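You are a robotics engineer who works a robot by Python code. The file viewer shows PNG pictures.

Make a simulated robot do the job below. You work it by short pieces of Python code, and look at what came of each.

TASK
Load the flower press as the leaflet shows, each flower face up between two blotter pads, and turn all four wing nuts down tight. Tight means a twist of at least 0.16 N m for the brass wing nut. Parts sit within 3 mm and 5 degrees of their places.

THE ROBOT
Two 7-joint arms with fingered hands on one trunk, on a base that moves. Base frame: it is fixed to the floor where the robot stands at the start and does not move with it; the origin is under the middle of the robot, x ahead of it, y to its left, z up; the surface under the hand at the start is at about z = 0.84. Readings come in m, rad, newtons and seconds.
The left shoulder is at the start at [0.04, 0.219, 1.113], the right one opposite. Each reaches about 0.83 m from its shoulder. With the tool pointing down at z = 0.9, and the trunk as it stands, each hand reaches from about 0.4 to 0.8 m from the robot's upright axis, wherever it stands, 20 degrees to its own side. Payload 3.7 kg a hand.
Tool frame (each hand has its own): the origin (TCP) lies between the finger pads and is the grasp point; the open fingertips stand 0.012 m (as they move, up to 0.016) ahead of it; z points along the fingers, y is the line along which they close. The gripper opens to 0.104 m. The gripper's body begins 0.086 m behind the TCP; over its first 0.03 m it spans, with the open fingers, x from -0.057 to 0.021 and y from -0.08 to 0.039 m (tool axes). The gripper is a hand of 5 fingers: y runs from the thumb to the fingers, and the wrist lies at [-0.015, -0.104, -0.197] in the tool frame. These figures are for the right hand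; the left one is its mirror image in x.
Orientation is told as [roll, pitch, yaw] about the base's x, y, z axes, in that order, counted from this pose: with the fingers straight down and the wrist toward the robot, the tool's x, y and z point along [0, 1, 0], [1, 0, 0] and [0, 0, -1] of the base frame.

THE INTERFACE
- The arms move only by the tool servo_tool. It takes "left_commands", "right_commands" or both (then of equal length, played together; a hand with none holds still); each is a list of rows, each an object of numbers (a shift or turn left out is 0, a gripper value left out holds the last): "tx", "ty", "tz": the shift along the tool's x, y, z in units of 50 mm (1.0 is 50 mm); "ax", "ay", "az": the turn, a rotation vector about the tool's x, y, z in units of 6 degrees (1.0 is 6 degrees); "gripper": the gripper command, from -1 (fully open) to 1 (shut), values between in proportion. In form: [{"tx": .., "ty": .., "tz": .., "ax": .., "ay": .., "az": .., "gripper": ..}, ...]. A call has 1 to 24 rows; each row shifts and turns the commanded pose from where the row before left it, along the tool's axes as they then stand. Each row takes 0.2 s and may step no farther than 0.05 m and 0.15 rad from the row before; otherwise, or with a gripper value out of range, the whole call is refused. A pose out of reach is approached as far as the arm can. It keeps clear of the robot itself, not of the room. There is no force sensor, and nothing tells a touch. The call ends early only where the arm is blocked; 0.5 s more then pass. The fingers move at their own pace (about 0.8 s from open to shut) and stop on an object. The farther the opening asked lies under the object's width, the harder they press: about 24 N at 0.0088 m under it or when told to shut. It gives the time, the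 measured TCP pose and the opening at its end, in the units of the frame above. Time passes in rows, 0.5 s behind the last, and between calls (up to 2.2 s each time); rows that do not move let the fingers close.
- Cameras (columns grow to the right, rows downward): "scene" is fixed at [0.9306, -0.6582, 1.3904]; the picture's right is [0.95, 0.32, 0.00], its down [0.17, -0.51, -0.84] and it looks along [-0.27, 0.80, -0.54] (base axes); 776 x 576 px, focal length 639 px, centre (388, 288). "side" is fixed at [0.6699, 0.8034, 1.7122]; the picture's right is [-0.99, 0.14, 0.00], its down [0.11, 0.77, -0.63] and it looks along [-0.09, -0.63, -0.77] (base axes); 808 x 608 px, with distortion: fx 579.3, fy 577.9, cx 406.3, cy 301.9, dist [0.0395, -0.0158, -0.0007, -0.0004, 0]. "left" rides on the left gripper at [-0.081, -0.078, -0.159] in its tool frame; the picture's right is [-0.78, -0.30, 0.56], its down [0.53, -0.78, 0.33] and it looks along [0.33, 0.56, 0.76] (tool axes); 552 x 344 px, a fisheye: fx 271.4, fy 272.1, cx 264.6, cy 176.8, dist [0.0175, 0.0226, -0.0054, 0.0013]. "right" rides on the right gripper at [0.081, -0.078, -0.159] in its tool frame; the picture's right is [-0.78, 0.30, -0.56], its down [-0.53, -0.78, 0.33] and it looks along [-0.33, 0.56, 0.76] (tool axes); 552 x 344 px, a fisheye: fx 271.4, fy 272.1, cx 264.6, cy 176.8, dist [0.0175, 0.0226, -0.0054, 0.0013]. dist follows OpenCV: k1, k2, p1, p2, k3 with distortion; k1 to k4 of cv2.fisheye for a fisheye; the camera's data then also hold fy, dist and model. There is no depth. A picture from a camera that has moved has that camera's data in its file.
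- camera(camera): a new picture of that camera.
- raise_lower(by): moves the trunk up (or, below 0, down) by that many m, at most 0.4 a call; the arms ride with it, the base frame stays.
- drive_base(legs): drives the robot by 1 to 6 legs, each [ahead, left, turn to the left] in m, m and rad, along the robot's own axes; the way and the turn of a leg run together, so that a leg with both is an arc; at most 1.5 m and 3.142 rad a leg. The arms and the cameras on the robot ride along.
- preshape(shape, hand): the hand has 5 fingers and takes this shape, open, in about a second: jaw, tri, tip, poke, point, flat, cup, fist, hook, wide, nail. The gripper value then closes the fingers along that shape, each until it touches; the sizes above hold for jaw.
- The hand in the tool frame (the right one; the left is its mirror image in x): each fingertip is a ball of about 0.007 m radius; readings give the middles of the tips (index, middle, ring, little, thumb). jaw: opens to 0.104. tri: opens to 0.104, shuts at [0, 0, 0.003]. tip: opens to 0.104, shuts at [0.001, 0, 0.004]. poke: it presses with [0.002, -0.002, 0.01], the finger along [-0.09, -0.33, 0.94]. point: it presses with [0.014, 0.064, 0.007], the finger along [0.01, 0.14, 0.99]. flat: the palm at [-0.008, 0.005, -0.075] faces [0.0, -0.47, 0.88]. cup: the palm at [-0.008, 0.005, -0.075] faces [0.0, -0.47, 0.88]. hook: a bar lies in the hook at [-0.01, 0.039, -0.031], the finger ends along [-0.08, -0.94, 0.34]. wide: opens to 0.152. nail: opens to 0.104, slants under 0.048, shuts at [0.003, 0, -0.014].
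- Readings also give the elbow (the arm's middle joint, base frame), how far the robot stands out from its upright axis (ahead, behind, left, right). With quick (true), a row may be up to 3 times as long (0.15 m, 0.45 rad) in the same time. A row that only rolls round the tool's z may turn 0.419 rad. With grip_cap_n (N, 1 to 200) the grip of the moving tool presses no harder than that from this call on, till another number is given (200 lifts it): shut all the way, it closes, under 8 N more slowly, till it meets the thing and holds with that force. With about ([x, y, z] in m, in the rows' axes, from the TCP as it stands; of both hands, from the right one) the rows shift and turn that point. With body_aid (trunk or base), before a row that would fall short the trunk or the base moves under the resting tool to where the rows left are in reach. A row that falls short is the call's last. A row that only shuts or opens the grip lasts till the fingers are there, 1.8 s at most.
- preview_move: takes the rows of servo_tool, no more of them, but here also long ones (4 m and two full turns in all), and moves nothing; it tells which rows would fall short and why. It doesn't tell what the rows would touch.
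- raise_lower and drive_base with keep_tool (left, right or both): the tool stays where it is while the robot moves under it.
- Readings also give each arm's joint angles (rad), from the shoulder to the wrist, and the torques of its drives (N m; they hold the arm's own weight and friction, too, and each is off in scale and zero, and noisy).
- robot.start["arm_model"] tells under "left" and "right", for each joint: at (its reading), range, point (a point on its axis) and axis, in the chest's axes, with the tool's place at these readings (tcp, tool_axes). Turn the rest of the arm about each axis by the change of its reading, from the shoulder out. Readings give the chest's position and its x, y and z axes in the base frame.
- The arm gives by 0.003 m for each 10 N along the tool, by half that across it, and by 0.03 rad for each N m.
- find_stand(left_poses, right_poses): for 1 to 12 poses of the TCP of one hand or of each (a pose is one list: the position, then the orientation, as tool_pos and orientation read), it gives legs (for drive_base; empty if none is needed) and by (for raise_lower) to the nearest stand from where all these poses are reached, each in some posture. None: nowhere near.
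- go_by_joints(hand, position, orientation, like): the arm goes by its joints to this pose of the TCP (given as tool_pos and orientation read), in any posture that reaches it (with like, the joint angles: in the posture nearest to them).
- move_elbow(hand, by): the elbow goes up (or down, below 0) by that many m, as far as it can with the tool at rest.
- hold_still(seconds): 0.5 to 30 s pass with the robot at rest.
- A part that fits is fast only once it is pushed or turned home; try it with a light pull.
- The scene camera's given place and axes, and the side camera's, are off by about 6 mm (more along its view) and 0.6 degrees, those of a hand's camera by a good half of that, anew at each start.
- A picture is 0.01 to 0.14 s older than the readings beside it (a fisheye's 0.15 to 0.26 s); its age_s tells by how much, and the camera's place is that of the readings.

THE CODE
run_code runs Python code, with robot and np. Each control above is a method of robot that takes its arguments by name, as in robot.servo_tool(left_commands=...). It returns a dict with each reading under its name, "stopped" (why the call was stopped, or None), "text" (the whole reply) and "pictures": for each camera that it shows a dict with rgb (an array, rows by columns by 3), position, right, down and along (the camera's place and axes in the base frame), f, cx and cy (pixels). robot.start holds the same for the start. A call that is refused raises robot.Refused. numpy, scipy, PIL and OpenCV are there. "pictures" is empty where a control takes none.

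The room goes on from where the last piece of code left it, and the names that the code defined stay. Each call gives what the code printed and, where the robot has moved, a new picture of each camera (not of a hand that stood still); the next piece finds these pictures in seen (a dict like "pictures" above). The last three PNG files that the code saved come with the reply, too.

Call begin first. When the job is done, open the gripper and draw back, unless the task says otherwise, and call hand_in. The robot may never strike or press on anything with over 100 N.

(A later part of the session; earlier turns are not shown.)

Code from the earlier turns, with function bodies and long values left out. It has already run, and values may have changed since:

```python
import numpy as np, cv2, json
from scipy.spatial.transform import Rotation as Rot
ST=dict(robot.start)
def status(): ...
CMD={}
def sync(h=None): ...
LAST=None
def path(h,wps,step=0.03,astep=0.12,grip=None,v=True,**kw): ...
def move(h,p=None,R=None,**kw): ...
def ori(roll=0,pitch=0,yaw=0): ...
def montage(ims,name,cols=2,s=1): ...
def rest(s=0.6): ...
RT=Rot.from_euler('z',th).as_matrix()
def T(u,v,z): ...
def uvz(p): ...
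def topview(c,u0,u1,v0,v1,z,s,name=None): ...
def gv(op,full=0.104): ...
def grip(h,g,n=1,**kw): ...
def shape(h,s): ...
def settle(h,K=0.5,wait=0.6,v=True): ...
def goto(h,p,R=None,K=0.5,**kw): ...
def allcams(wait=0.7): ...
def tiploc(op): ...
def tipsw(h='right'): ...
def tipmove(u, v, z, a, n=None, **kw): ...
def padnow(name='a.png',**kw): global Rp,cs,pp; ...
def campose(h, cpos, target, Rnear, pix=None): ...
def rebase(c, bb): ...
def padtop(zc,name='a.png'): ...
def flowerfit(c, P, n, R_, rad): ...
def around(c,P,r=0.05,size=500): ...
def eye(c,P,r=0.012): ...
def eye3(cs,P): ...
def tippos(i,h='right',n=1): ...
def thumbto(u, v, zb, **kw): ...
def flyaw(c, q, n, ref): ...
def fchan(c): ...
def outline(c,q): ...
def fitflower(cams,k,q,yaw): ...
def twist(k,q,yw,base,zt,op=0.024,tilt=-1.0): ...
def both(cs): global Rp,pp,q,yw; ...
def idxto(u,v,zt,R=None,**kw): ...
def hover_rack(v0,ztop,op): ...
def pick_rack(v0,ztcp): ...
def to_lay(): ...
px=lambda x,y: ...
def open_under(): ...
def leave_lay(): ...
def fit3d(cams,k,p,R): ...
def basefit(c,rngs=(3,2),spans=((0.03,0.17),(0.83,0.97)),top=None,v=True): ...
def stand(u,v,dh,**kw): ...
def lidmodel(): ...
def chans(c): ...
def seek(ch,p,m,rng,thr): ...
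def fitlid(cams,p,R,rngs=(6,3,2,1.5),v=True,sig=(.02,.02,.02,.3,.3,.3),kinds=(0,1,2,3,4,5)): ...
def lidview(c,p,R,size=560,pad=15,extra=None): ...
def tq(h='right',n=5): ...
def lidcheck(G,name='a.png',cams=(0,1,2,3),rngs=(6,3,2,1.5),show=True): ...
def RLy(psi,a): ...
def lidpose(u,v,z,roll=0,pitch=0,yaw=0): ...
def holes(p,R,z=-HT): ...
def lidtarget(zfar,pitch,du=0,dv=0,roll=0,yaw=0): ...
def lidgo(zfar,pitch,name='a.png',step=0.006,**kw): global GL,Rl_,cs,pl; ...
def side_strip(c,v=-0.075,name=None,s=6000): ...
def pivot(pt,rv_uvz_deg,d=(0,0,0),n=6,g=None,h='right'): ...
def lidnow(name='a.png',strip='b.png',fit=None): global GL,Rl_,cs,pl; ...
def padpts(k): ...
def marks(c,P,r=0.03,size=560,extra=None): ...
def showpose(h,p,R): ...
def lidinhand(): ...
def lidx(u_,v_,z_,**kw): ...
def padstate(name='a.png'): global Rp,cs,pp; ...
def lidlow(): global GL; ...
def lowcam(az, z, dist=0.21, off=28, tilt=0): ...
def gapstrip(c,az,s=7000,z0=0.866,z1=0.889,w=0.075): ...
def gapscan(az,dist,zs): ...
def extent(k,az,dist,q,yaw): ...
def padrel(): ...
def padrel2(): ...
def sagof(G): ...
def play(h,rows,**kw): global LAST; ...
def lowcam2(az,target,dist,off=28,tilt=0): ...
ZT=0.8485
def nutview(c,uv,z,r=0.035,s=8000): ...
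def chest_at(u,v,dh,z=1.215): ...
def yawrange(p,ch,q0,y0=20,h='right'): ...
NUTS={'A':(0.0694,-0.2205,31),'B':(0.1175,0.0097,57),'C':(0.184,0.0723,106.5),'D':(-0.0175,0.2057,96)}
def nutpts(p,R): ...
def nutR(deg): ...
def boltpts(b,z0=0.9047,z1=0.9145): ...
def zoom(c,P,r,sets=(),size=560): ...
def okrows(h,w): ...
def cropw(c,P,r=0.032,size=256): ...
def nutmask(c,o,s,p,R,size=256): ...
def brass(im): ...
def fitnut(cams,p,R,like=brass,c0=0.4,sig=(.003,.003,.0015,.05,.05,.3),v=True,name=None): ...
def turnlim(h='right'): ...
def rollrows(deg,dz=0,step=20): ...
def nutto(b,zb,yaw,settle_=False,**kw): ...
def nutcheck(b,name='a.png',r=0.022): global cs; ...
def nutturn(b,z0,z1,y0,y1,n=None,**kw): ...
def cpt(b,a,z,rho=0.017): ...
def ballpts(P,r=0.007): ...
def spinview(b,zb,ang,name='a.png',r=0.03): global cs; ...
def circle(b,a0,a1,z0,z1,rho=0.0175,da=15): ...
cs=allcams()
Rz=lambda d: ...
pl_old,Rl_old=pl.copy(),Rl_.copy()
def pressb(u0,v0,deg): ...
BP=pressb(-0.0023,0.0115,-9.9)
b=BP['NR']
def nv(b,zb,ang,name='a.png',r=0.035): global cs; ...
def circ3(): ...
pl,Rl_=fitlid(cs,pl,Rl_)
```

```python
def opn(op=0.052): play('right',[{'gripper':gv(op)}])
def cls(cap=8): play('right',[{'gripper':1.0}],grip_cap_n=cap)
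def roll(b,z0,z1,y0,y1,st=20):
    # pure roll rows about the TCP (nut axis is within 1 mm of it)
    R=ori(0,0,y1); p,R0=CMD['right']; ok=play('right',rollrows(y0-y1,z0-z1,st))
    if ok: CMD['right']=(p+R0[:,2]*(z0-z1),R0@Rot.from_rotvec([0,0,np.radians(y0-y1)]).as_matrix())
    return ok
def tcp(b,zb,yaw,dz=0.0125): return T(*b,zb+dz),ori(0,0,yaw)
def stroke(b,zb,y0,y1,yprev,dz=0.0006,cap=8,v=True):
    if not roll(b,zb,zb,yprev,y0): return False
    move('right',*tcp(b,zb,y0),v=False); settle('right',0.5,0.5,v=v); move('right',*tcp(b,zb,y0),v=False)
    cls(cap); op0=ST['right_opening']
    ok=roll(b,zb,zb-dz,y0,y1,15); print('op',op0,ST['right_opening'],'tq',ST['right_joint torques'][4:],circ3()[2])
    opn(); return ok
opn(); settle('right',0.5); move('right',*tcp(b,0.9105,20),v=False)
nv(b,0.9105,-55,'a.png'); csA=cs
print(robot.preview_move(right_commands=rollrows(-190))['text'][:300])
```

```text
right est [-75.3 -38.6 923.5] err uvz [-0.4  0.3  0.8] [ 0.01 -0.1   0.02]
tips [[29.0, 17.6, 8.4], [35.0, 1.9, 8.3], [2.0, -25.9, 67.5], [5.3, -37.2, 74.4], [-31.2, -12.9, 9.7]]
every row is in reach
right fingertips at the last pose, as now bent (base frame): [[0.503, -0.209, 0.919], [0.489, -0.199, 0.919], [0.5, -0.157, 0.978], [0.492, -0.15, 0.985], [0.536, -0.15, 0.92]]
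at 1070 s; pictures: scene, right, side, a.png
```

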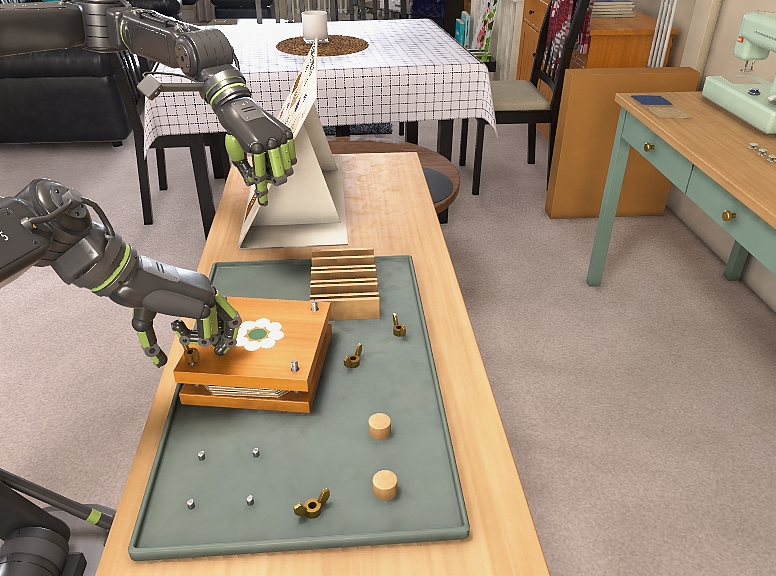

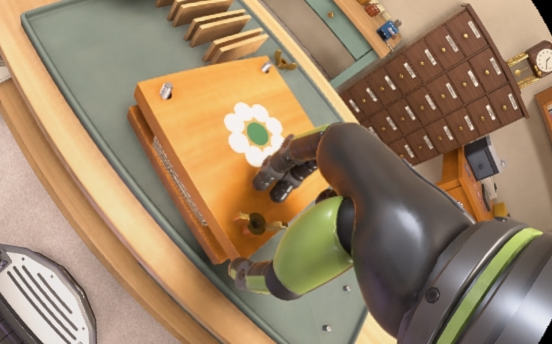

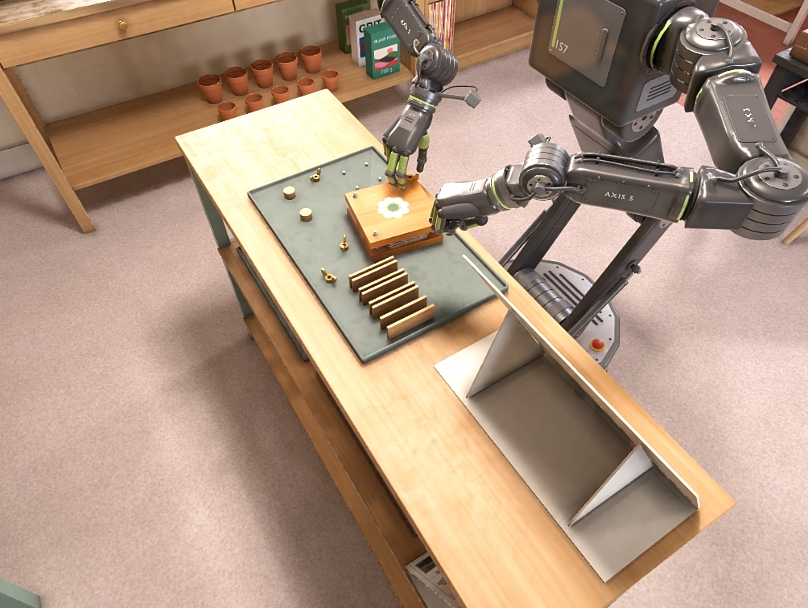

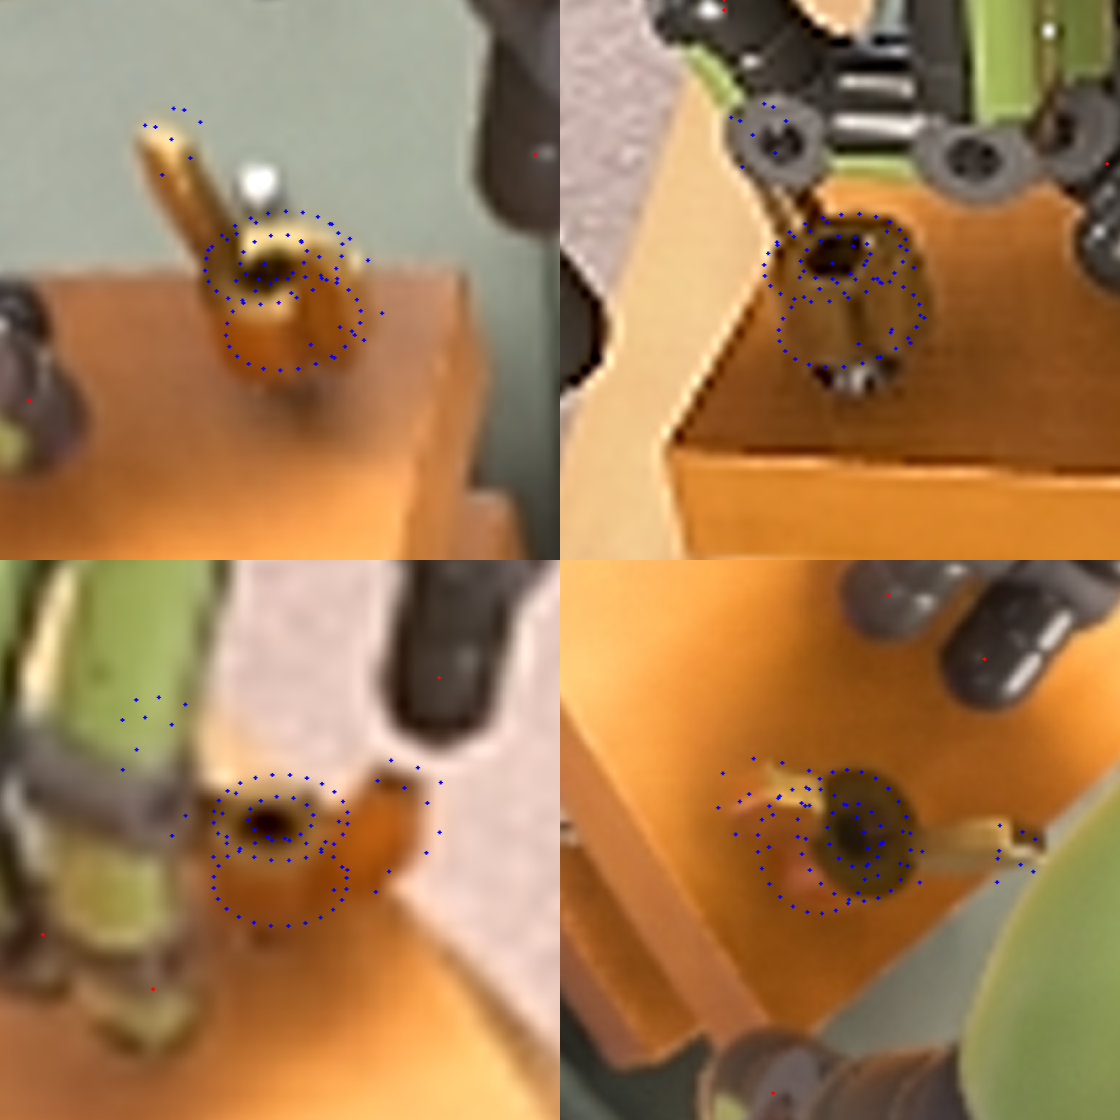

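```python
stroke(b,0.9103,210,20,20)
settle('right',0.5); move('right',*tcp(b,0.9105,20),v=False)
nv(b,0.9105,-55,'a.png'); pl,Rl_=fitlid(cs,pl,Rl_)
```

```text
right est [-72.8 -38.6 922.5] err uvz [ 1.2  0.3 -0.3] [-0.38 -0.05 -0.07]
op 0.0098 0.0078 tq [-0.28, -0.25, -0.14] [[8.4, 8.6, 4.2], [-9.2, 10.1, 4.7], [1.1, -13.1, 2.5]]
right est [-75.8 -38.8 922.8] err uvz [-1.8  0.1  0.6] [ 0.04 -0.1  -0.09]
tips [[29.6, 20.7, 8.4], [34.9, 2.8, 8.5], [2.3, -27.3, 67.5], [4.4, -37.4, 74.2], [-30.4, -11.9, 9.2]]
lid centre [ -1.9   9.6 895.5] rpy [ -0.34   0.44 -10.42] n [0.009 0.005 1.   ] med 0.66 [128, 106, 113, 100]
at 1083 s; pictures: scene, side, a.png
```

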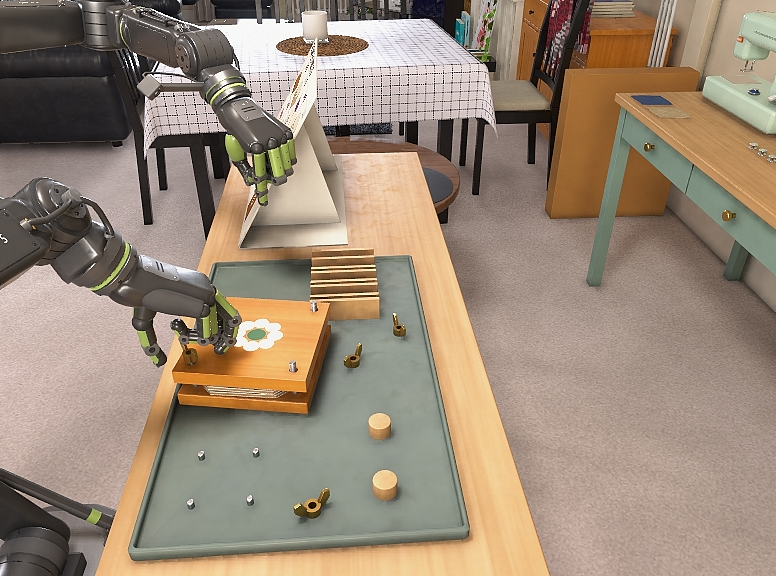

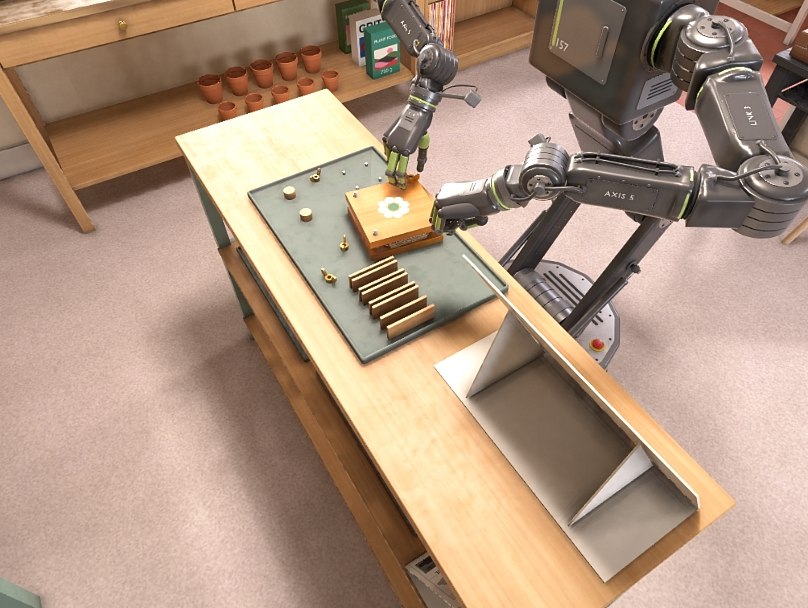

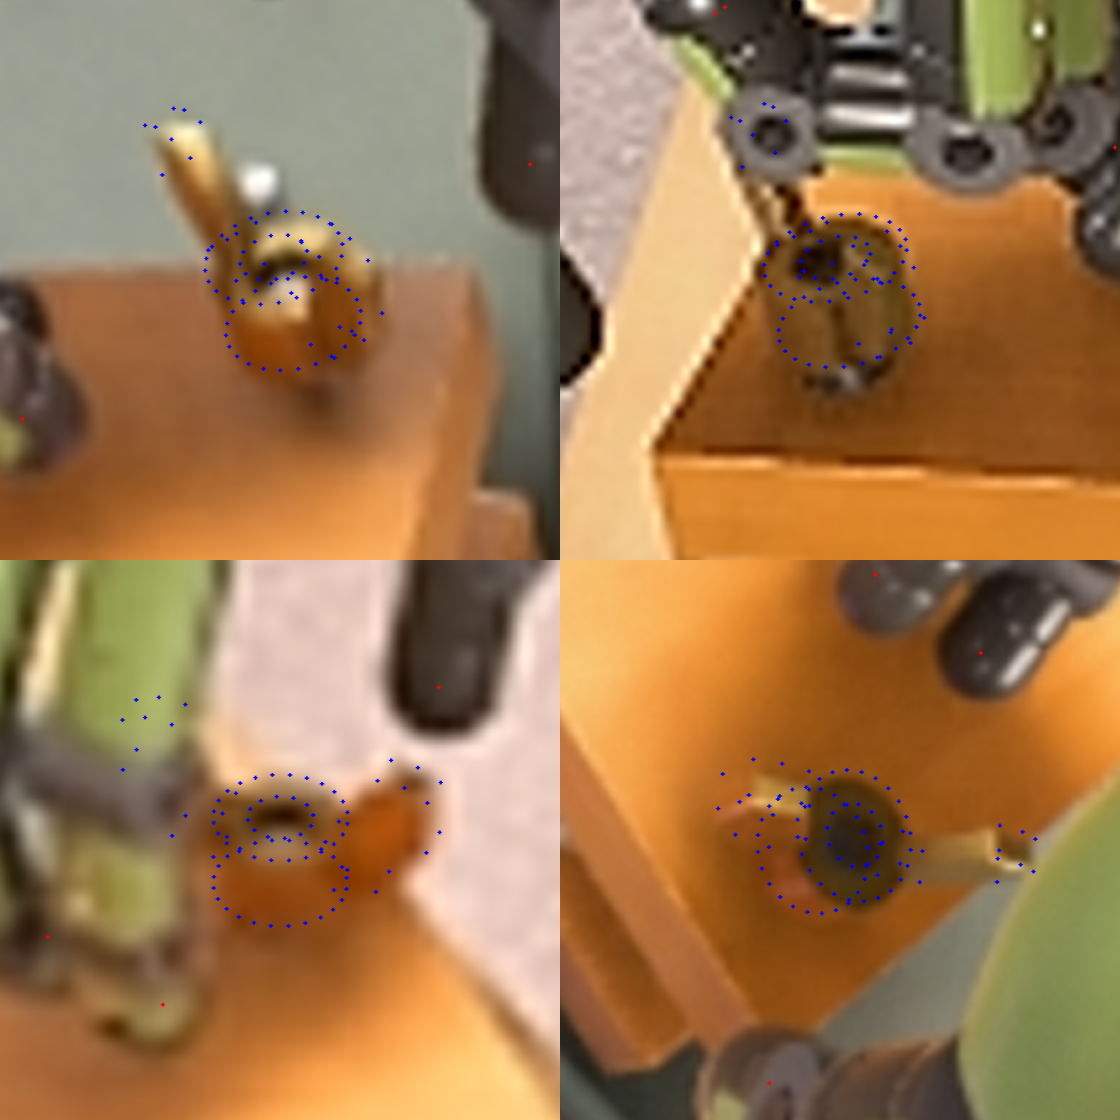

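```python
zb=0.9097
for k in range(2):
    stroke(b,zb,210,20,20); zb-=0.0006
settle('right',0.5); move('right',*tcp(b,zb,20),v=False)
nv(b,zb,-55,'a.png'); pl,Rl_=fitlid(cs,pl,Rl_)
```

```text
right est [-73.2 -39.3 922.9] err uvz [ 0.9 -0.4  0.7] [0.12 0.16 0.01]
op 0.0098 0.0086 tq [-0.91, 0.29, 0.1] [[8.1, 7.9, 3.6], [-9.2, 10.3, 3.7], [-0.6, -12.9, 2.4]]
right est [-72.7 -38.3 922.1] err uvz [1.3 0.6 0.5] [ 0.08  0.05 -0.25]
op 0.0082 0.0091 tq [0.02, 0.01, -0.04] [[8.5, 4.6, 2.0], [-9.0, 10.2, 4.5], [-0.2, -7.6, -0.4]]
right est [-74.2 -39.  922.4] err uvz [-0.1 -0.   1.4] [0.02 0.02 0.03]
tips [[28.7, 19.5, 10.1], [33.9, 2.5, 10.1], [1.4, -25.9, 69.1], [5.1, -36.3, 75.7], [-32.4, -11.5, 10.8]]
lid centre [ -1.3   9.5 895.6] rpy [-0.22  0.29 -9.95] n [0.006 0.003 1.   ] med 0.63 [126, 108, 115, 108]
at 1107 s; pictures: scene, side, a.png
```

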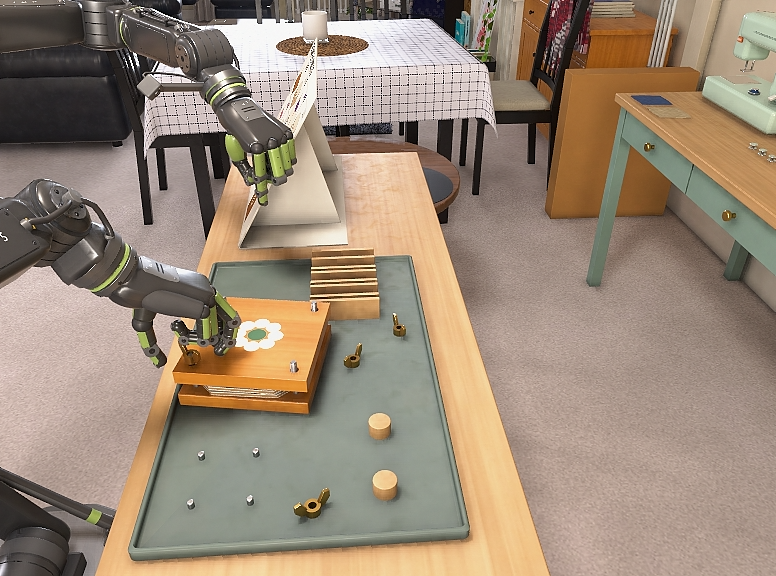

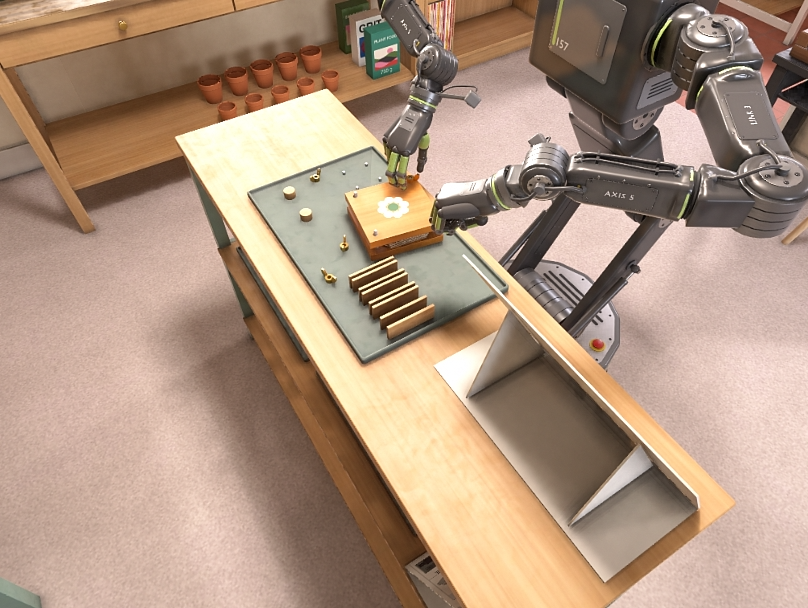

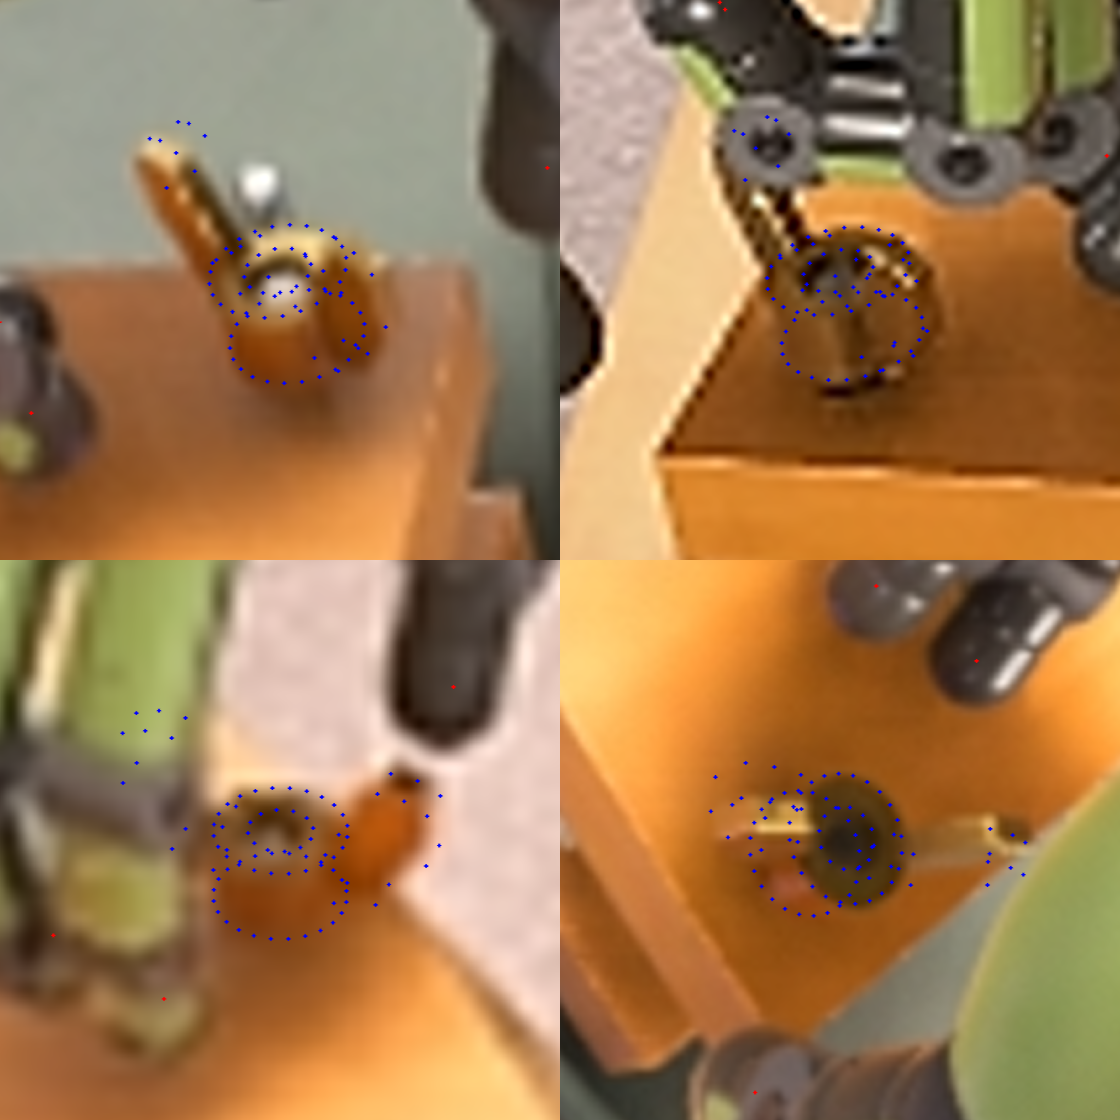

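```python
def tcp(b,zb,yaw,dz=0.011): return T(*b,max(zb+dz,0.9165)),ori(0,0,yaw)
zb=0.9082
for k in range(3):
    stroke(b,zb,212,20,20); zb-=0.0006
move('right',T(b[0]+0.02,b[1]-0.03,0.955),ori(0,0,0)) if move('right',T(*b,0.95),ori(0,0,20),v=False) else None
nv(b,zb,-55,'a.png'); pl,Rl_=fitlid(cs,pl,Rl_)
```

```text
right est [-73.9 -39.  919.3] err uvz [ 0.1 -0.1  0.1] [ 0.05  0.04 -0.12]
op 0.0082 0.0082 tq [-0.57, 0.02, -0.03] [[9.6, 9.4, 4.0], [-9.1, 9.8, 4.1], [-0.7, -13.9, 3.4]]
right est [-74.4 -38.5 919.2] err uvz [-0.4  0.4  0.6] [ 0.   -0.04 -0.1 ]
op 0.0073 0.0061 tq [-0.78, 0.22, -0.01] [[9.4, 8.6, 4.4], [-9.6, 10.0, 5.3], [-0.5, -13.9, 3.5]]
right est [-73.3 -38.6 920. ] err uvz [0.8 0.3 2. ] [-0.12  0.01  0.04]
op 0.0087 0.0059 tq [-1.14, 0.0, 0.08] [[8.7, 8.7, 3.8], [-9.7, 10.7, 4.4], [0.2, -13.1, 3.1]]
right at [ 0.545  -0.1983  0.956 ] err mm [-0.8 -0.9  1. ] deg [ 0.27  0.24 -0.18] op 0.052
tips [[51.5, -22.9, 45.5], [51.5, -40.0, 46.9], [11.0, -56.4, 106.3], [11.2, -67.0, 112.1], [-15.2, -30.3, 46.6]]
lid centre [ -2.7   9.4 895.5] rpy [ -0.14   0.35 -10.43] n [0.006 0.001 1.   ] med 0.6 [129, 104, 121, 121]
at 1143 s; pictures: scene, right, side, a.png
```

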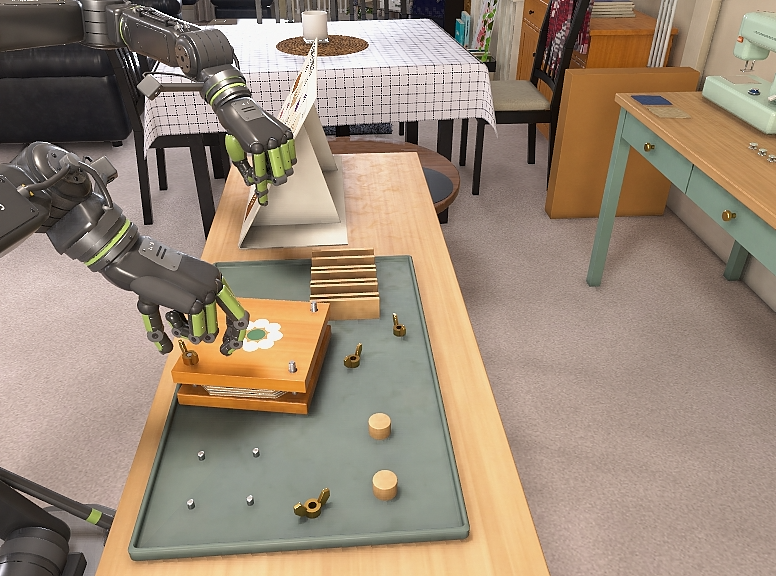

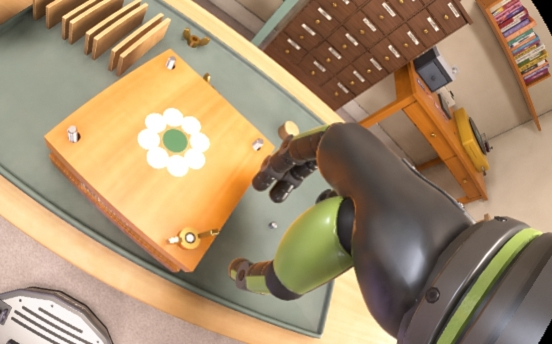

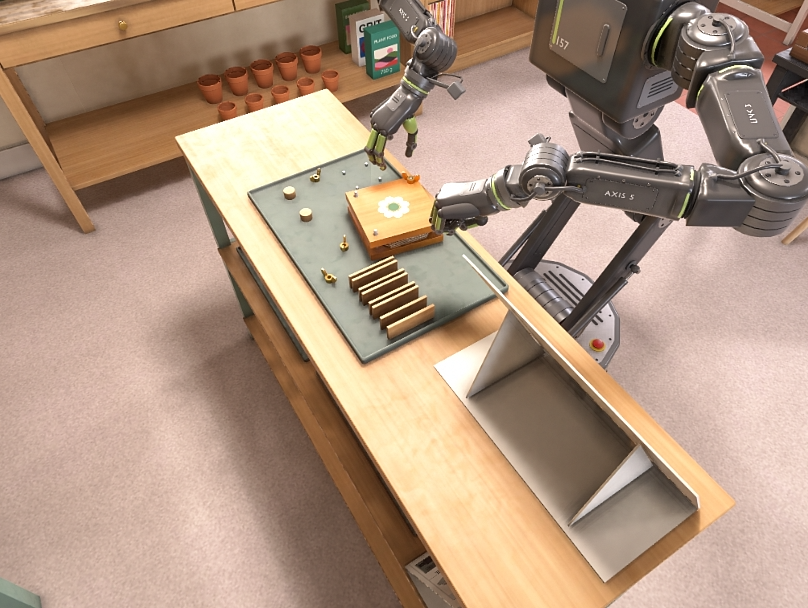

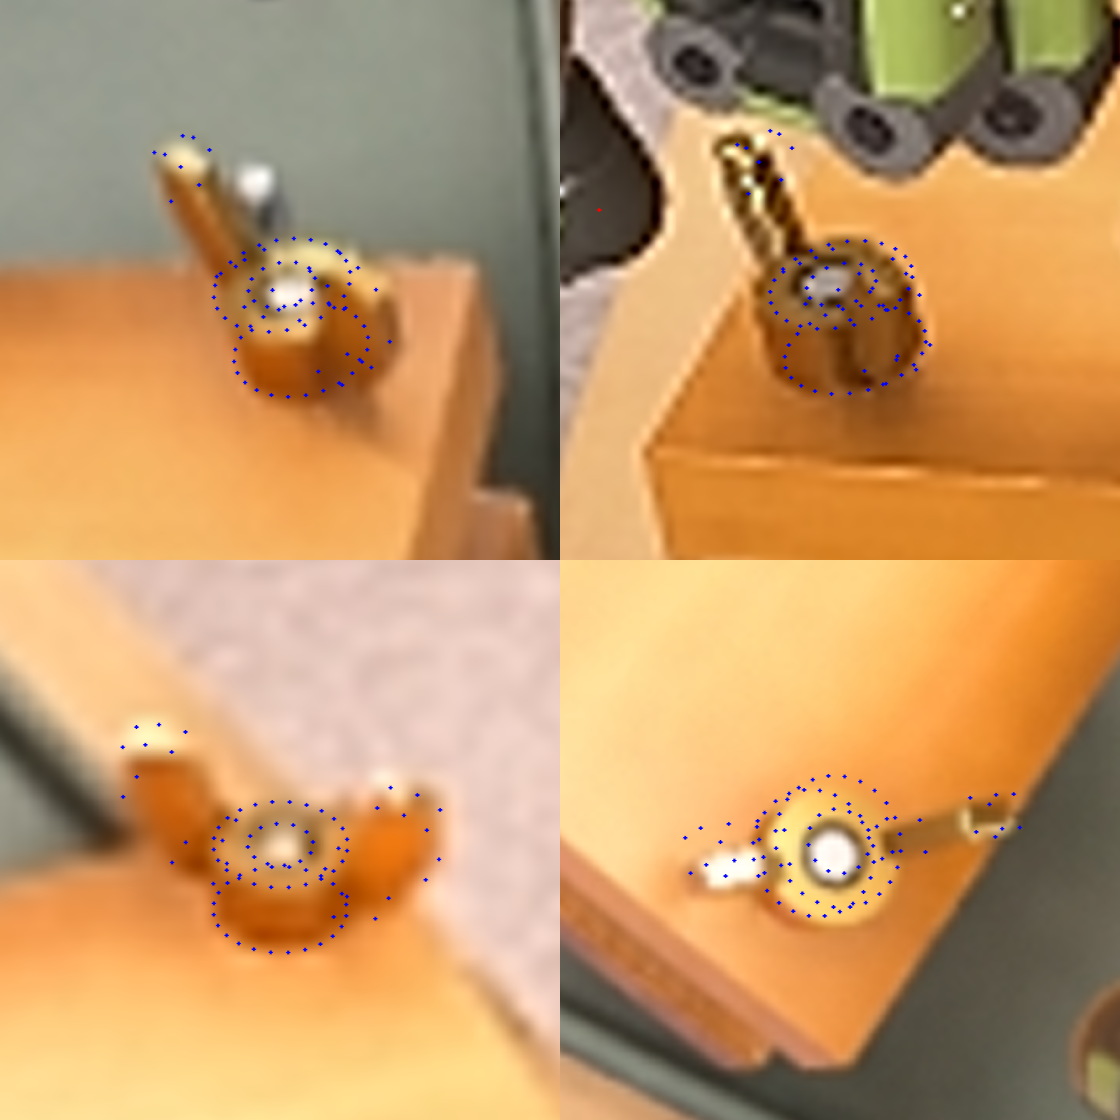

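```python
u,v,a=NUTS['A']; Rg=ori(0,0,a+90)
w=[(T(0.0,-0.15,0.97),ori(0,0,50)),(T(u,v,0.95),Rg),(T(u,v,0.8605),Rg)]
print(okrows('right',w))
grip('right',gv(0.025))
path('right',w[:2]); goto('right',T(u,v,0.895),Rg)
def trayview(u,v,a,name='a.png',r=0.035):
    global cs
    cs=allcams(); pt,Rt=cs[3]['te']; tp=pt+np.array(ST['right_fingertips'])@Rt.T
    print('tips',((uvz(tp)-np.r_[u,v,ZT])*1e3).round(1)[[0,1,4]].tolist())
    montage([zoom(c,T(u,v,0.858),r,[nutpts(T(u,v,ZT),nutR(a)),tp]) for c in cs],name)
trayview(u,v,a)
```

```text
right hand would fall short: row 9 (row 9: joint 4 at its end (1 is at the shoulder); short by 0.079 m and 0.017 rad; the last pose is in reach with the trunk moved by -0.1 m; with body_aid the robot looks for a place from which the rows are in reach)
right fingertips at the last pose, as now bent (
False
opening 0.0256 [ 0.0089  0.0197  0.0045 -0.0077  0.0191  0.003  -0.0254 -0.0075 -0.0564 -0.0359 -0.0073 -0.0622 -0.0005 -0.0201  0.0027]
right at [ 0.718  -0.289   0.9533] err mm [-1.5 -1.8  3.3] deg [ 0.21 -0.29 -0.  ] op 0.0251
STOPPED None ['right hand out of reach, approached as far as the arm can: row 1 (row 1: the arm is stretched; short by 0.029 m and 0.0 rad)']
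tips [[-17.7, 11.0, 98.8], [-3.5, 19.7, 100.8], [10.4, -17.7, 101.2]]
at 1150 s; pictures: scene, right, side, a.png
```

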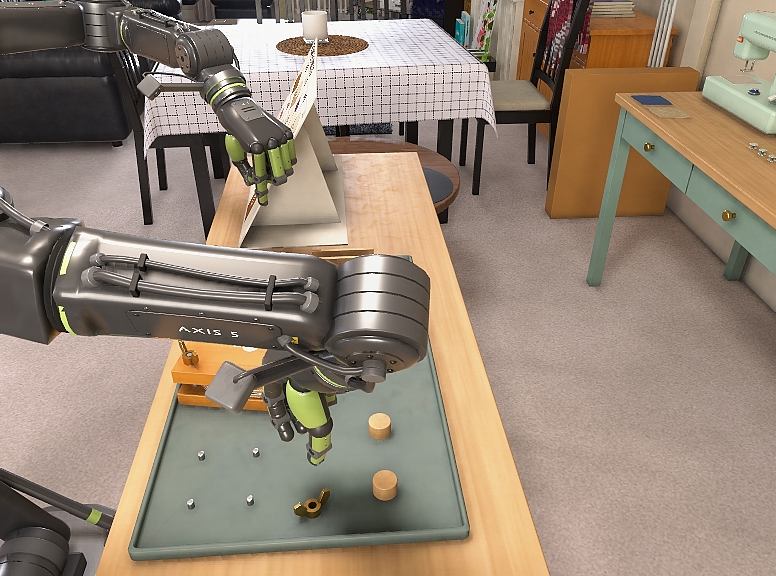

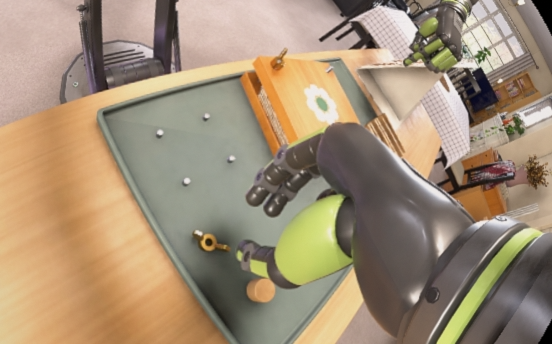

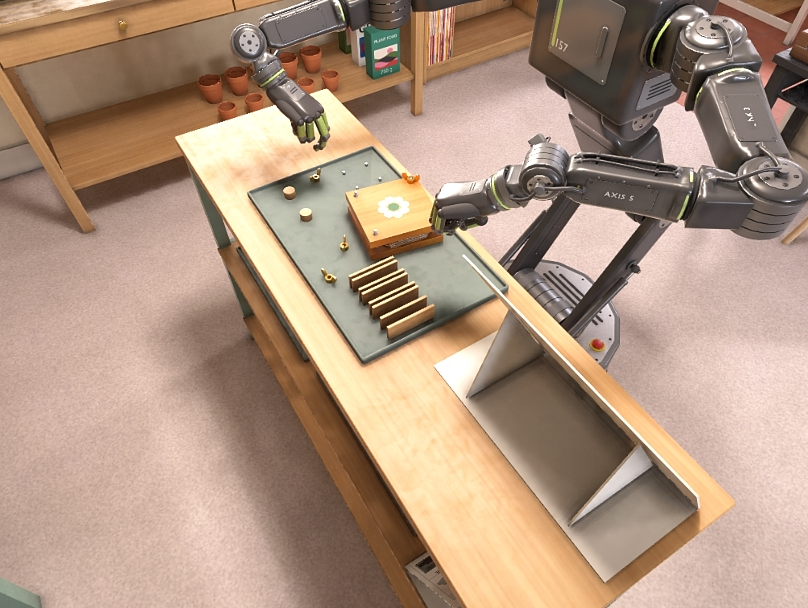

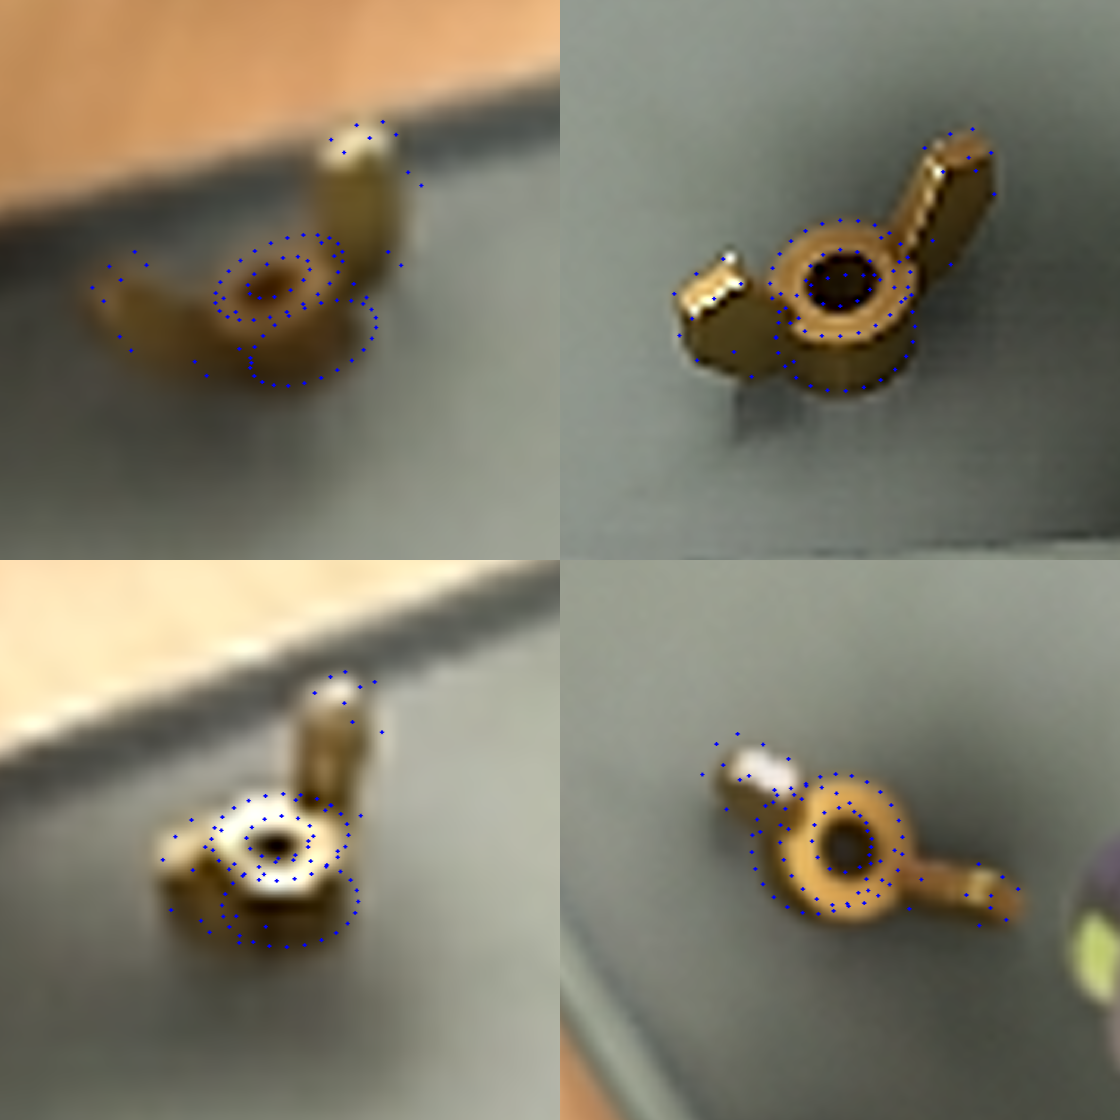

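```python
rest(0.5); sync('right'); Rg=ori(0,0,a-90)
w=[(T(u-0.02,v,0.95),ori(0,0,90)),(T(u-0.02,v,0.95),ori(0,0,20)),(T(u,v,0.94),Rg),(T(u,v,0.8605),Rg)]
if okrows('right',w):
    path('right',w[:3]); grip('right',gv(0.022)); goto('right',T(u,v,0.885)-Rg@np.array([0,0.001,0]),Rg)
    trayview(u,v,a)
```

```text
right at [ 0.7173 -0.2882  0.9408] err mm [-2.2 -1.   0.8] deg [-0.19  0.13  0.09] op 0.0251
opening 0.0235 [ 0.0087  0.0179  0.0047 -0.0083  0.0194  0.0042 -0.0254 -0.0075 -0.0564 -0.0359 -0.0073 -0.0622  0.0001 -0.0169  0.0014]
right est [  68.4 -219.5  884.8] err uvz [-0.5  0.2 -0.2] [0.06 0.16 0.21]
tips [[16.3, -11.3, 32.6], [1.9, -20.0, 32.1], [-11.6, 17.8, 33.4]]
at 1161 s; pictures: scene, right, side, a.png
```

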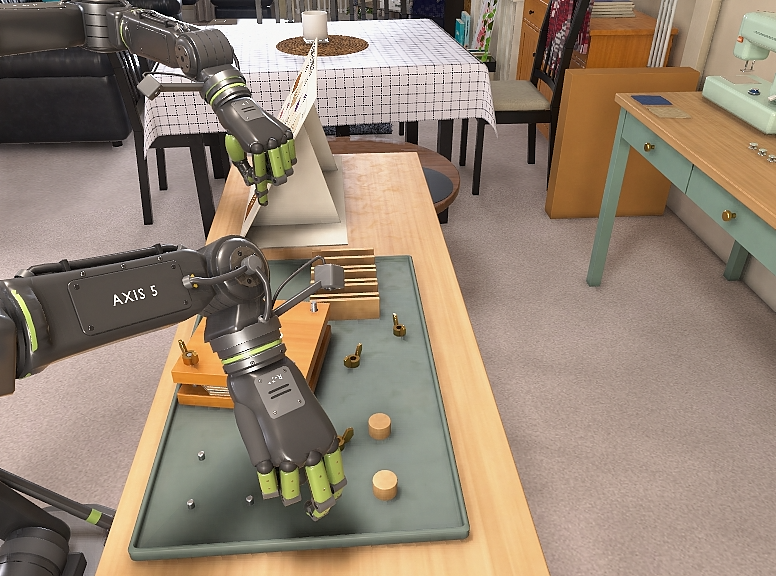

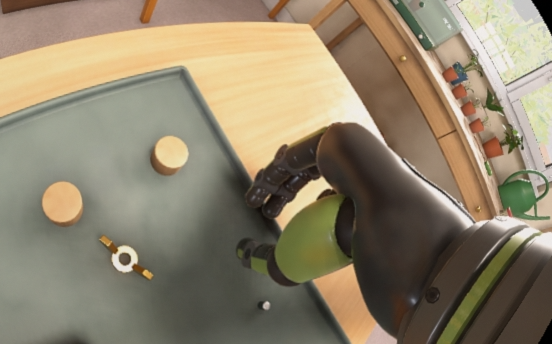

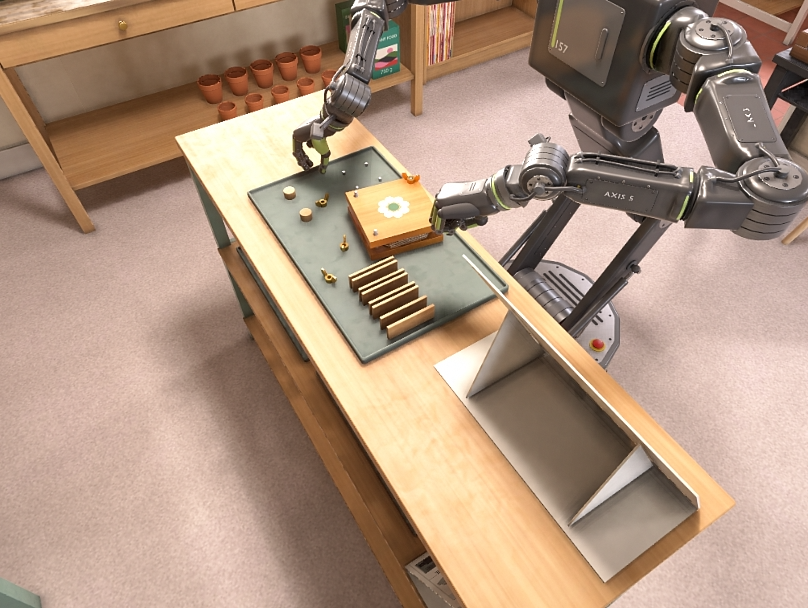

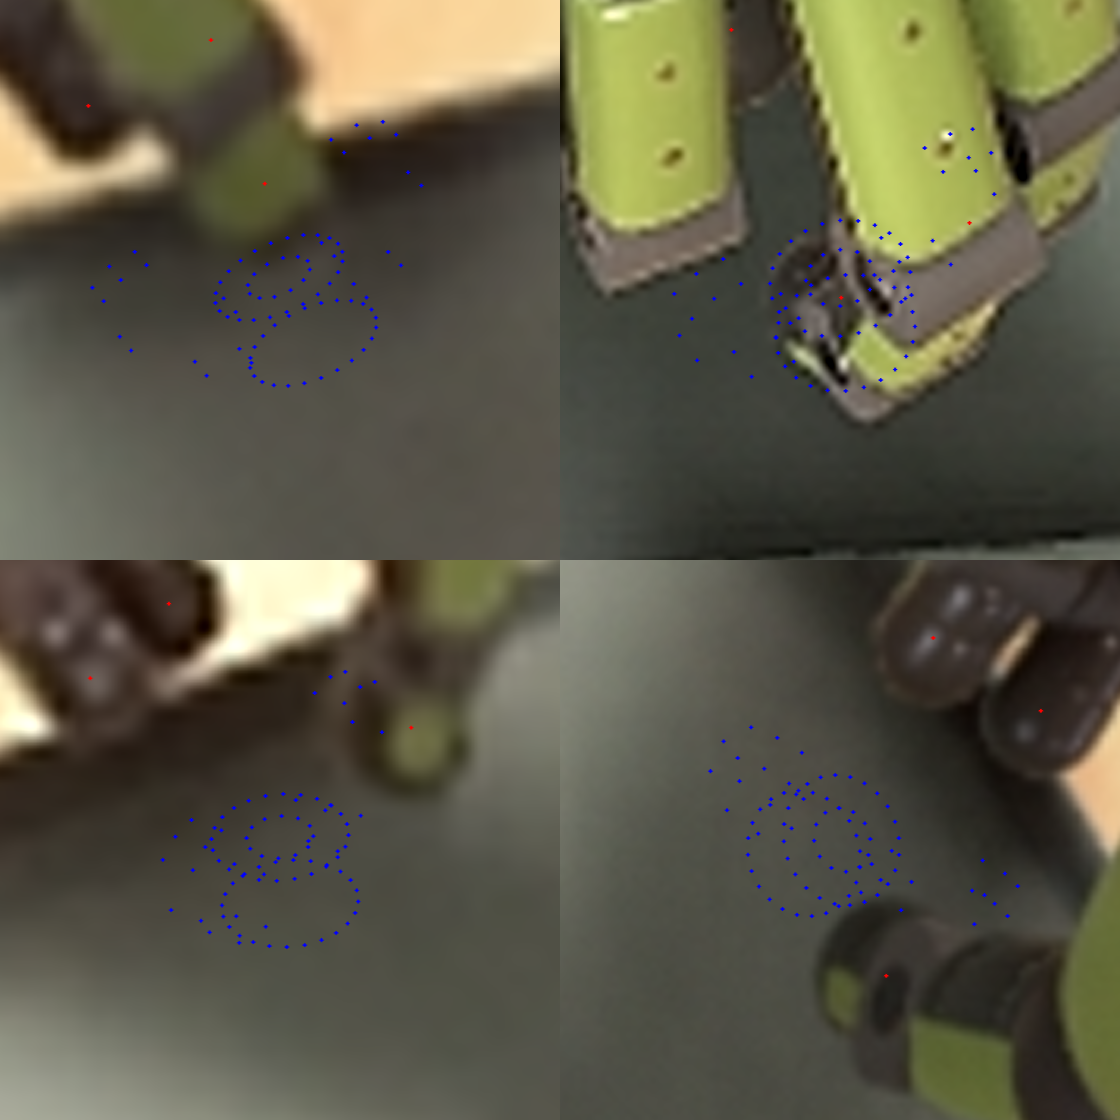

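```python
status(); print(LAST['text'][:1500])
pl,Rl_=fitlid(cs[:3],pl,Rl_)
montage([topview(c,0.03,0.19,-0.24,-0.08,0.8585,3500) for c in cs],'a.png')
```

```text
left [0.4853 0.0797 0.9992] [  0.1 -10.1 -26.7] op 0.0 poke q [ 1.382  1.04  -1.463  1.915  1.464 -0.728 -0.003] elb [0.0951 0.2647 1.1811]
right [ 0.7182 -0.2863  0.8844] [ -0.2   0.1 -35.3] op 0.0214 tri q [ 1.386  0.644 -1.712  1.48   0.834 -1.543  1.979] elb [ 0.5199 -0.5033  1.1609]
base [0.0875, -0.261, 0.408] chest [0.0914, -0.26, 1.2156] t 1161.2 stopped None
t: 1159.9
left_tool_pos: [0.4854, 0.0797, 0.9991]
left_orientation: [0.001, -0.177, -0.466]
left_opening: 0.0
left_shape: poke
left_fingertips: [[-0.0021, -0.0011, 0.0025], [0.0083, -0.0042, -0.0469], [0.0248, -0.0063, -0.0545], [0.0374, -0.0076, -0.0608], [-0.0064, -0.0031, -0.0413]]
left_joint angles: [1.382, 1.04, -1.463, 1.915, 1.464, -0.728, -0.003]
left_joint torques: [11.67, 1.35, 7.61, 1.69, 0.04, 0.94, 0.01]
left_elbow: [0.0951, 0.2647, 1.1811]
right_tool_pos: [0.7182, -0.2863, 0.8844]
right_orientation: [-0.003, 0.001, -0.616]
right_opening: 0.0214
right_shape: tri
right_fingertips: [[0.0085, 0.0195, 0.0036], [-0.0083, 0.0194, 0.0042], [-0.0248, -0.0073, -0.0545], [-0.036, -0.0078, -0.0612], [-0.0002, -0.0199, 0.0029]]
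right_joint angles: [1.386, 0.644, -1.712, 1.48, 0.834, -1.543, 1.979]
right_joint torques: [17.52, 0.51, 4.96, 1.04, -0.51, -0.32, -0.04]
right_elbow: [0.5199, -0.5033, 1.1609]
right joints allow a turn about the tool's z of: [1.396, -1.396]
trunk travel left (down, up): [-0.452, 0.019]
robot x, y, heading: [0.0875, -0.261, 0.408]
stands out: [0.609, 0.304, 0.552, 0.464]
chest position: [0.0914, -0.26, 1.2156]
chest axes: [[0.9182, 0.3961, -0.0029], [-0.3961, 0.9182, -0.0003], [0.0025, 0.0014, 1.0]]
lid centre [ -2.    9.6 895.6] rpy [  0.21   0.45 -10.61] n [ 0.007 -0.005  1.   ] med 0.54 [132, 50, 127]
at 1161 s; pictures: a.png
```

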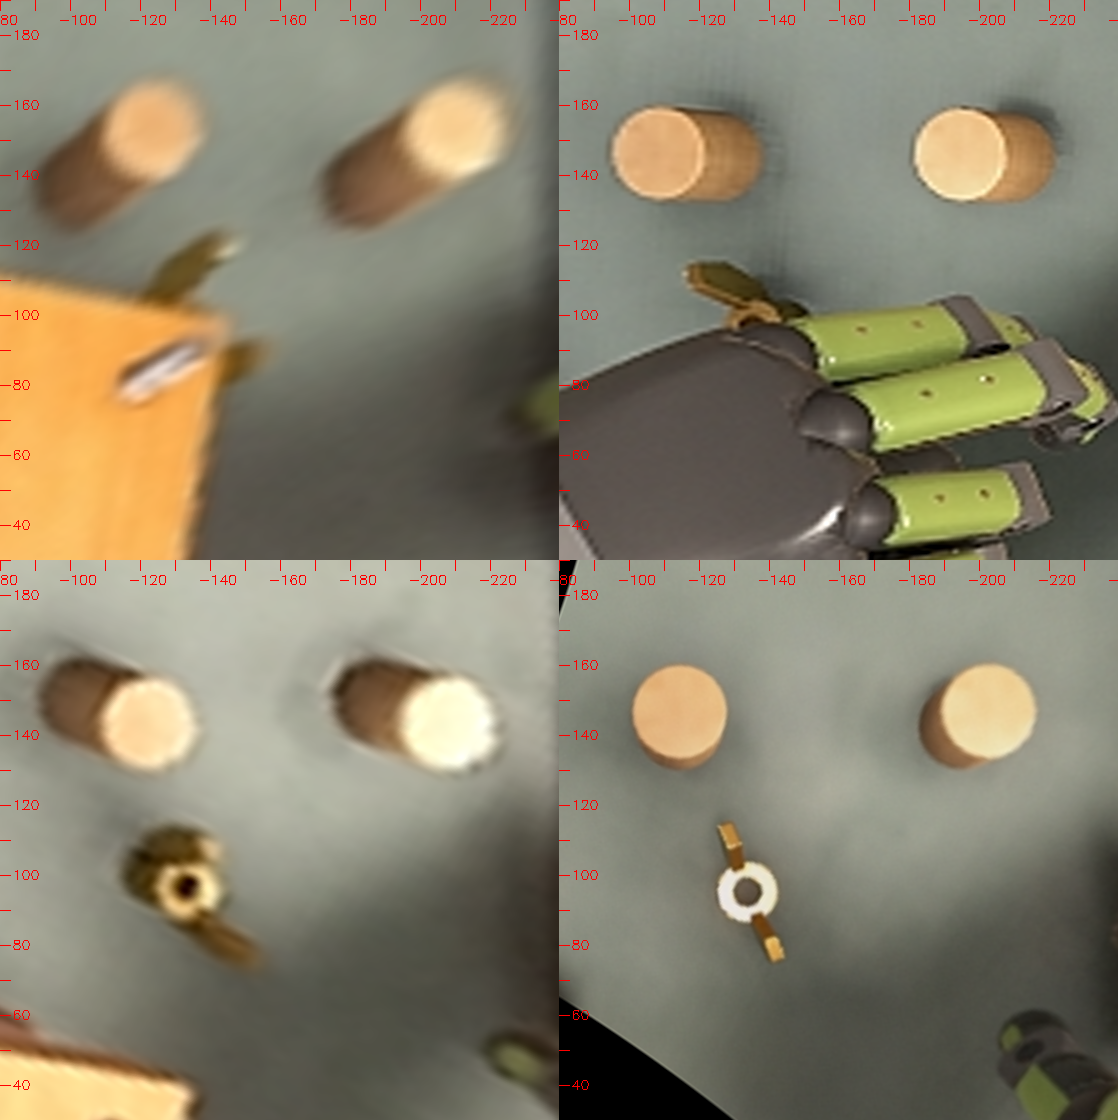

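```python
p1,R1=fitnut([cs[3],cs[2]],T(0.0955,-0.1335,ZT),nutR(21))
u,v,a=0.0955,-0.1335,21; NUTS['A']=(u,v,a); Rg=ori(0,0,-64)
w=[(T(0.07,-0.22,0.915),CMD['right'][1]),(T(u,v,0.915),Rg),(T(u,v,0.8605),Rg)]
if okrows('right',w):
    path('right',w[:2],step=0.015); grip('right',gv(0.028)); goto('right',T(u,v,0.885),Rg,step=0.01)
    trayview(u,v,a)
```

```text
nut [  96.1 -133.9  848.5] rpy [ 0.2  0.3 21. ] axis [ 0.006 -0.002  1.   ] score 59.5
right at [ 0.7073 -0.1968  0.9158] err mm [-1.4  0.2  0.8] deg [-0.38  0.17  0.16] op 0.0214
opening 0.0289 [ 0.0088  0.0213  0.0038 -0.0083  0.021   0.0032 -0.0248 -0.0073 -0.0545 -0.036  -0.0078 -0.0612  0.0004 -0.0226  0.0039]
right est [  95.  -133.6  884.2] err uvz [-0.5 -0.1 -0.8] [ 0.13 -0.14 -0.17]
tips [[16.8, -15.4, 31.9], [1.2, -22.6, 32.5], [-9.9, 20.5, 31.8]]
at 1168 s; pictures: scene, right, side, a.png
```

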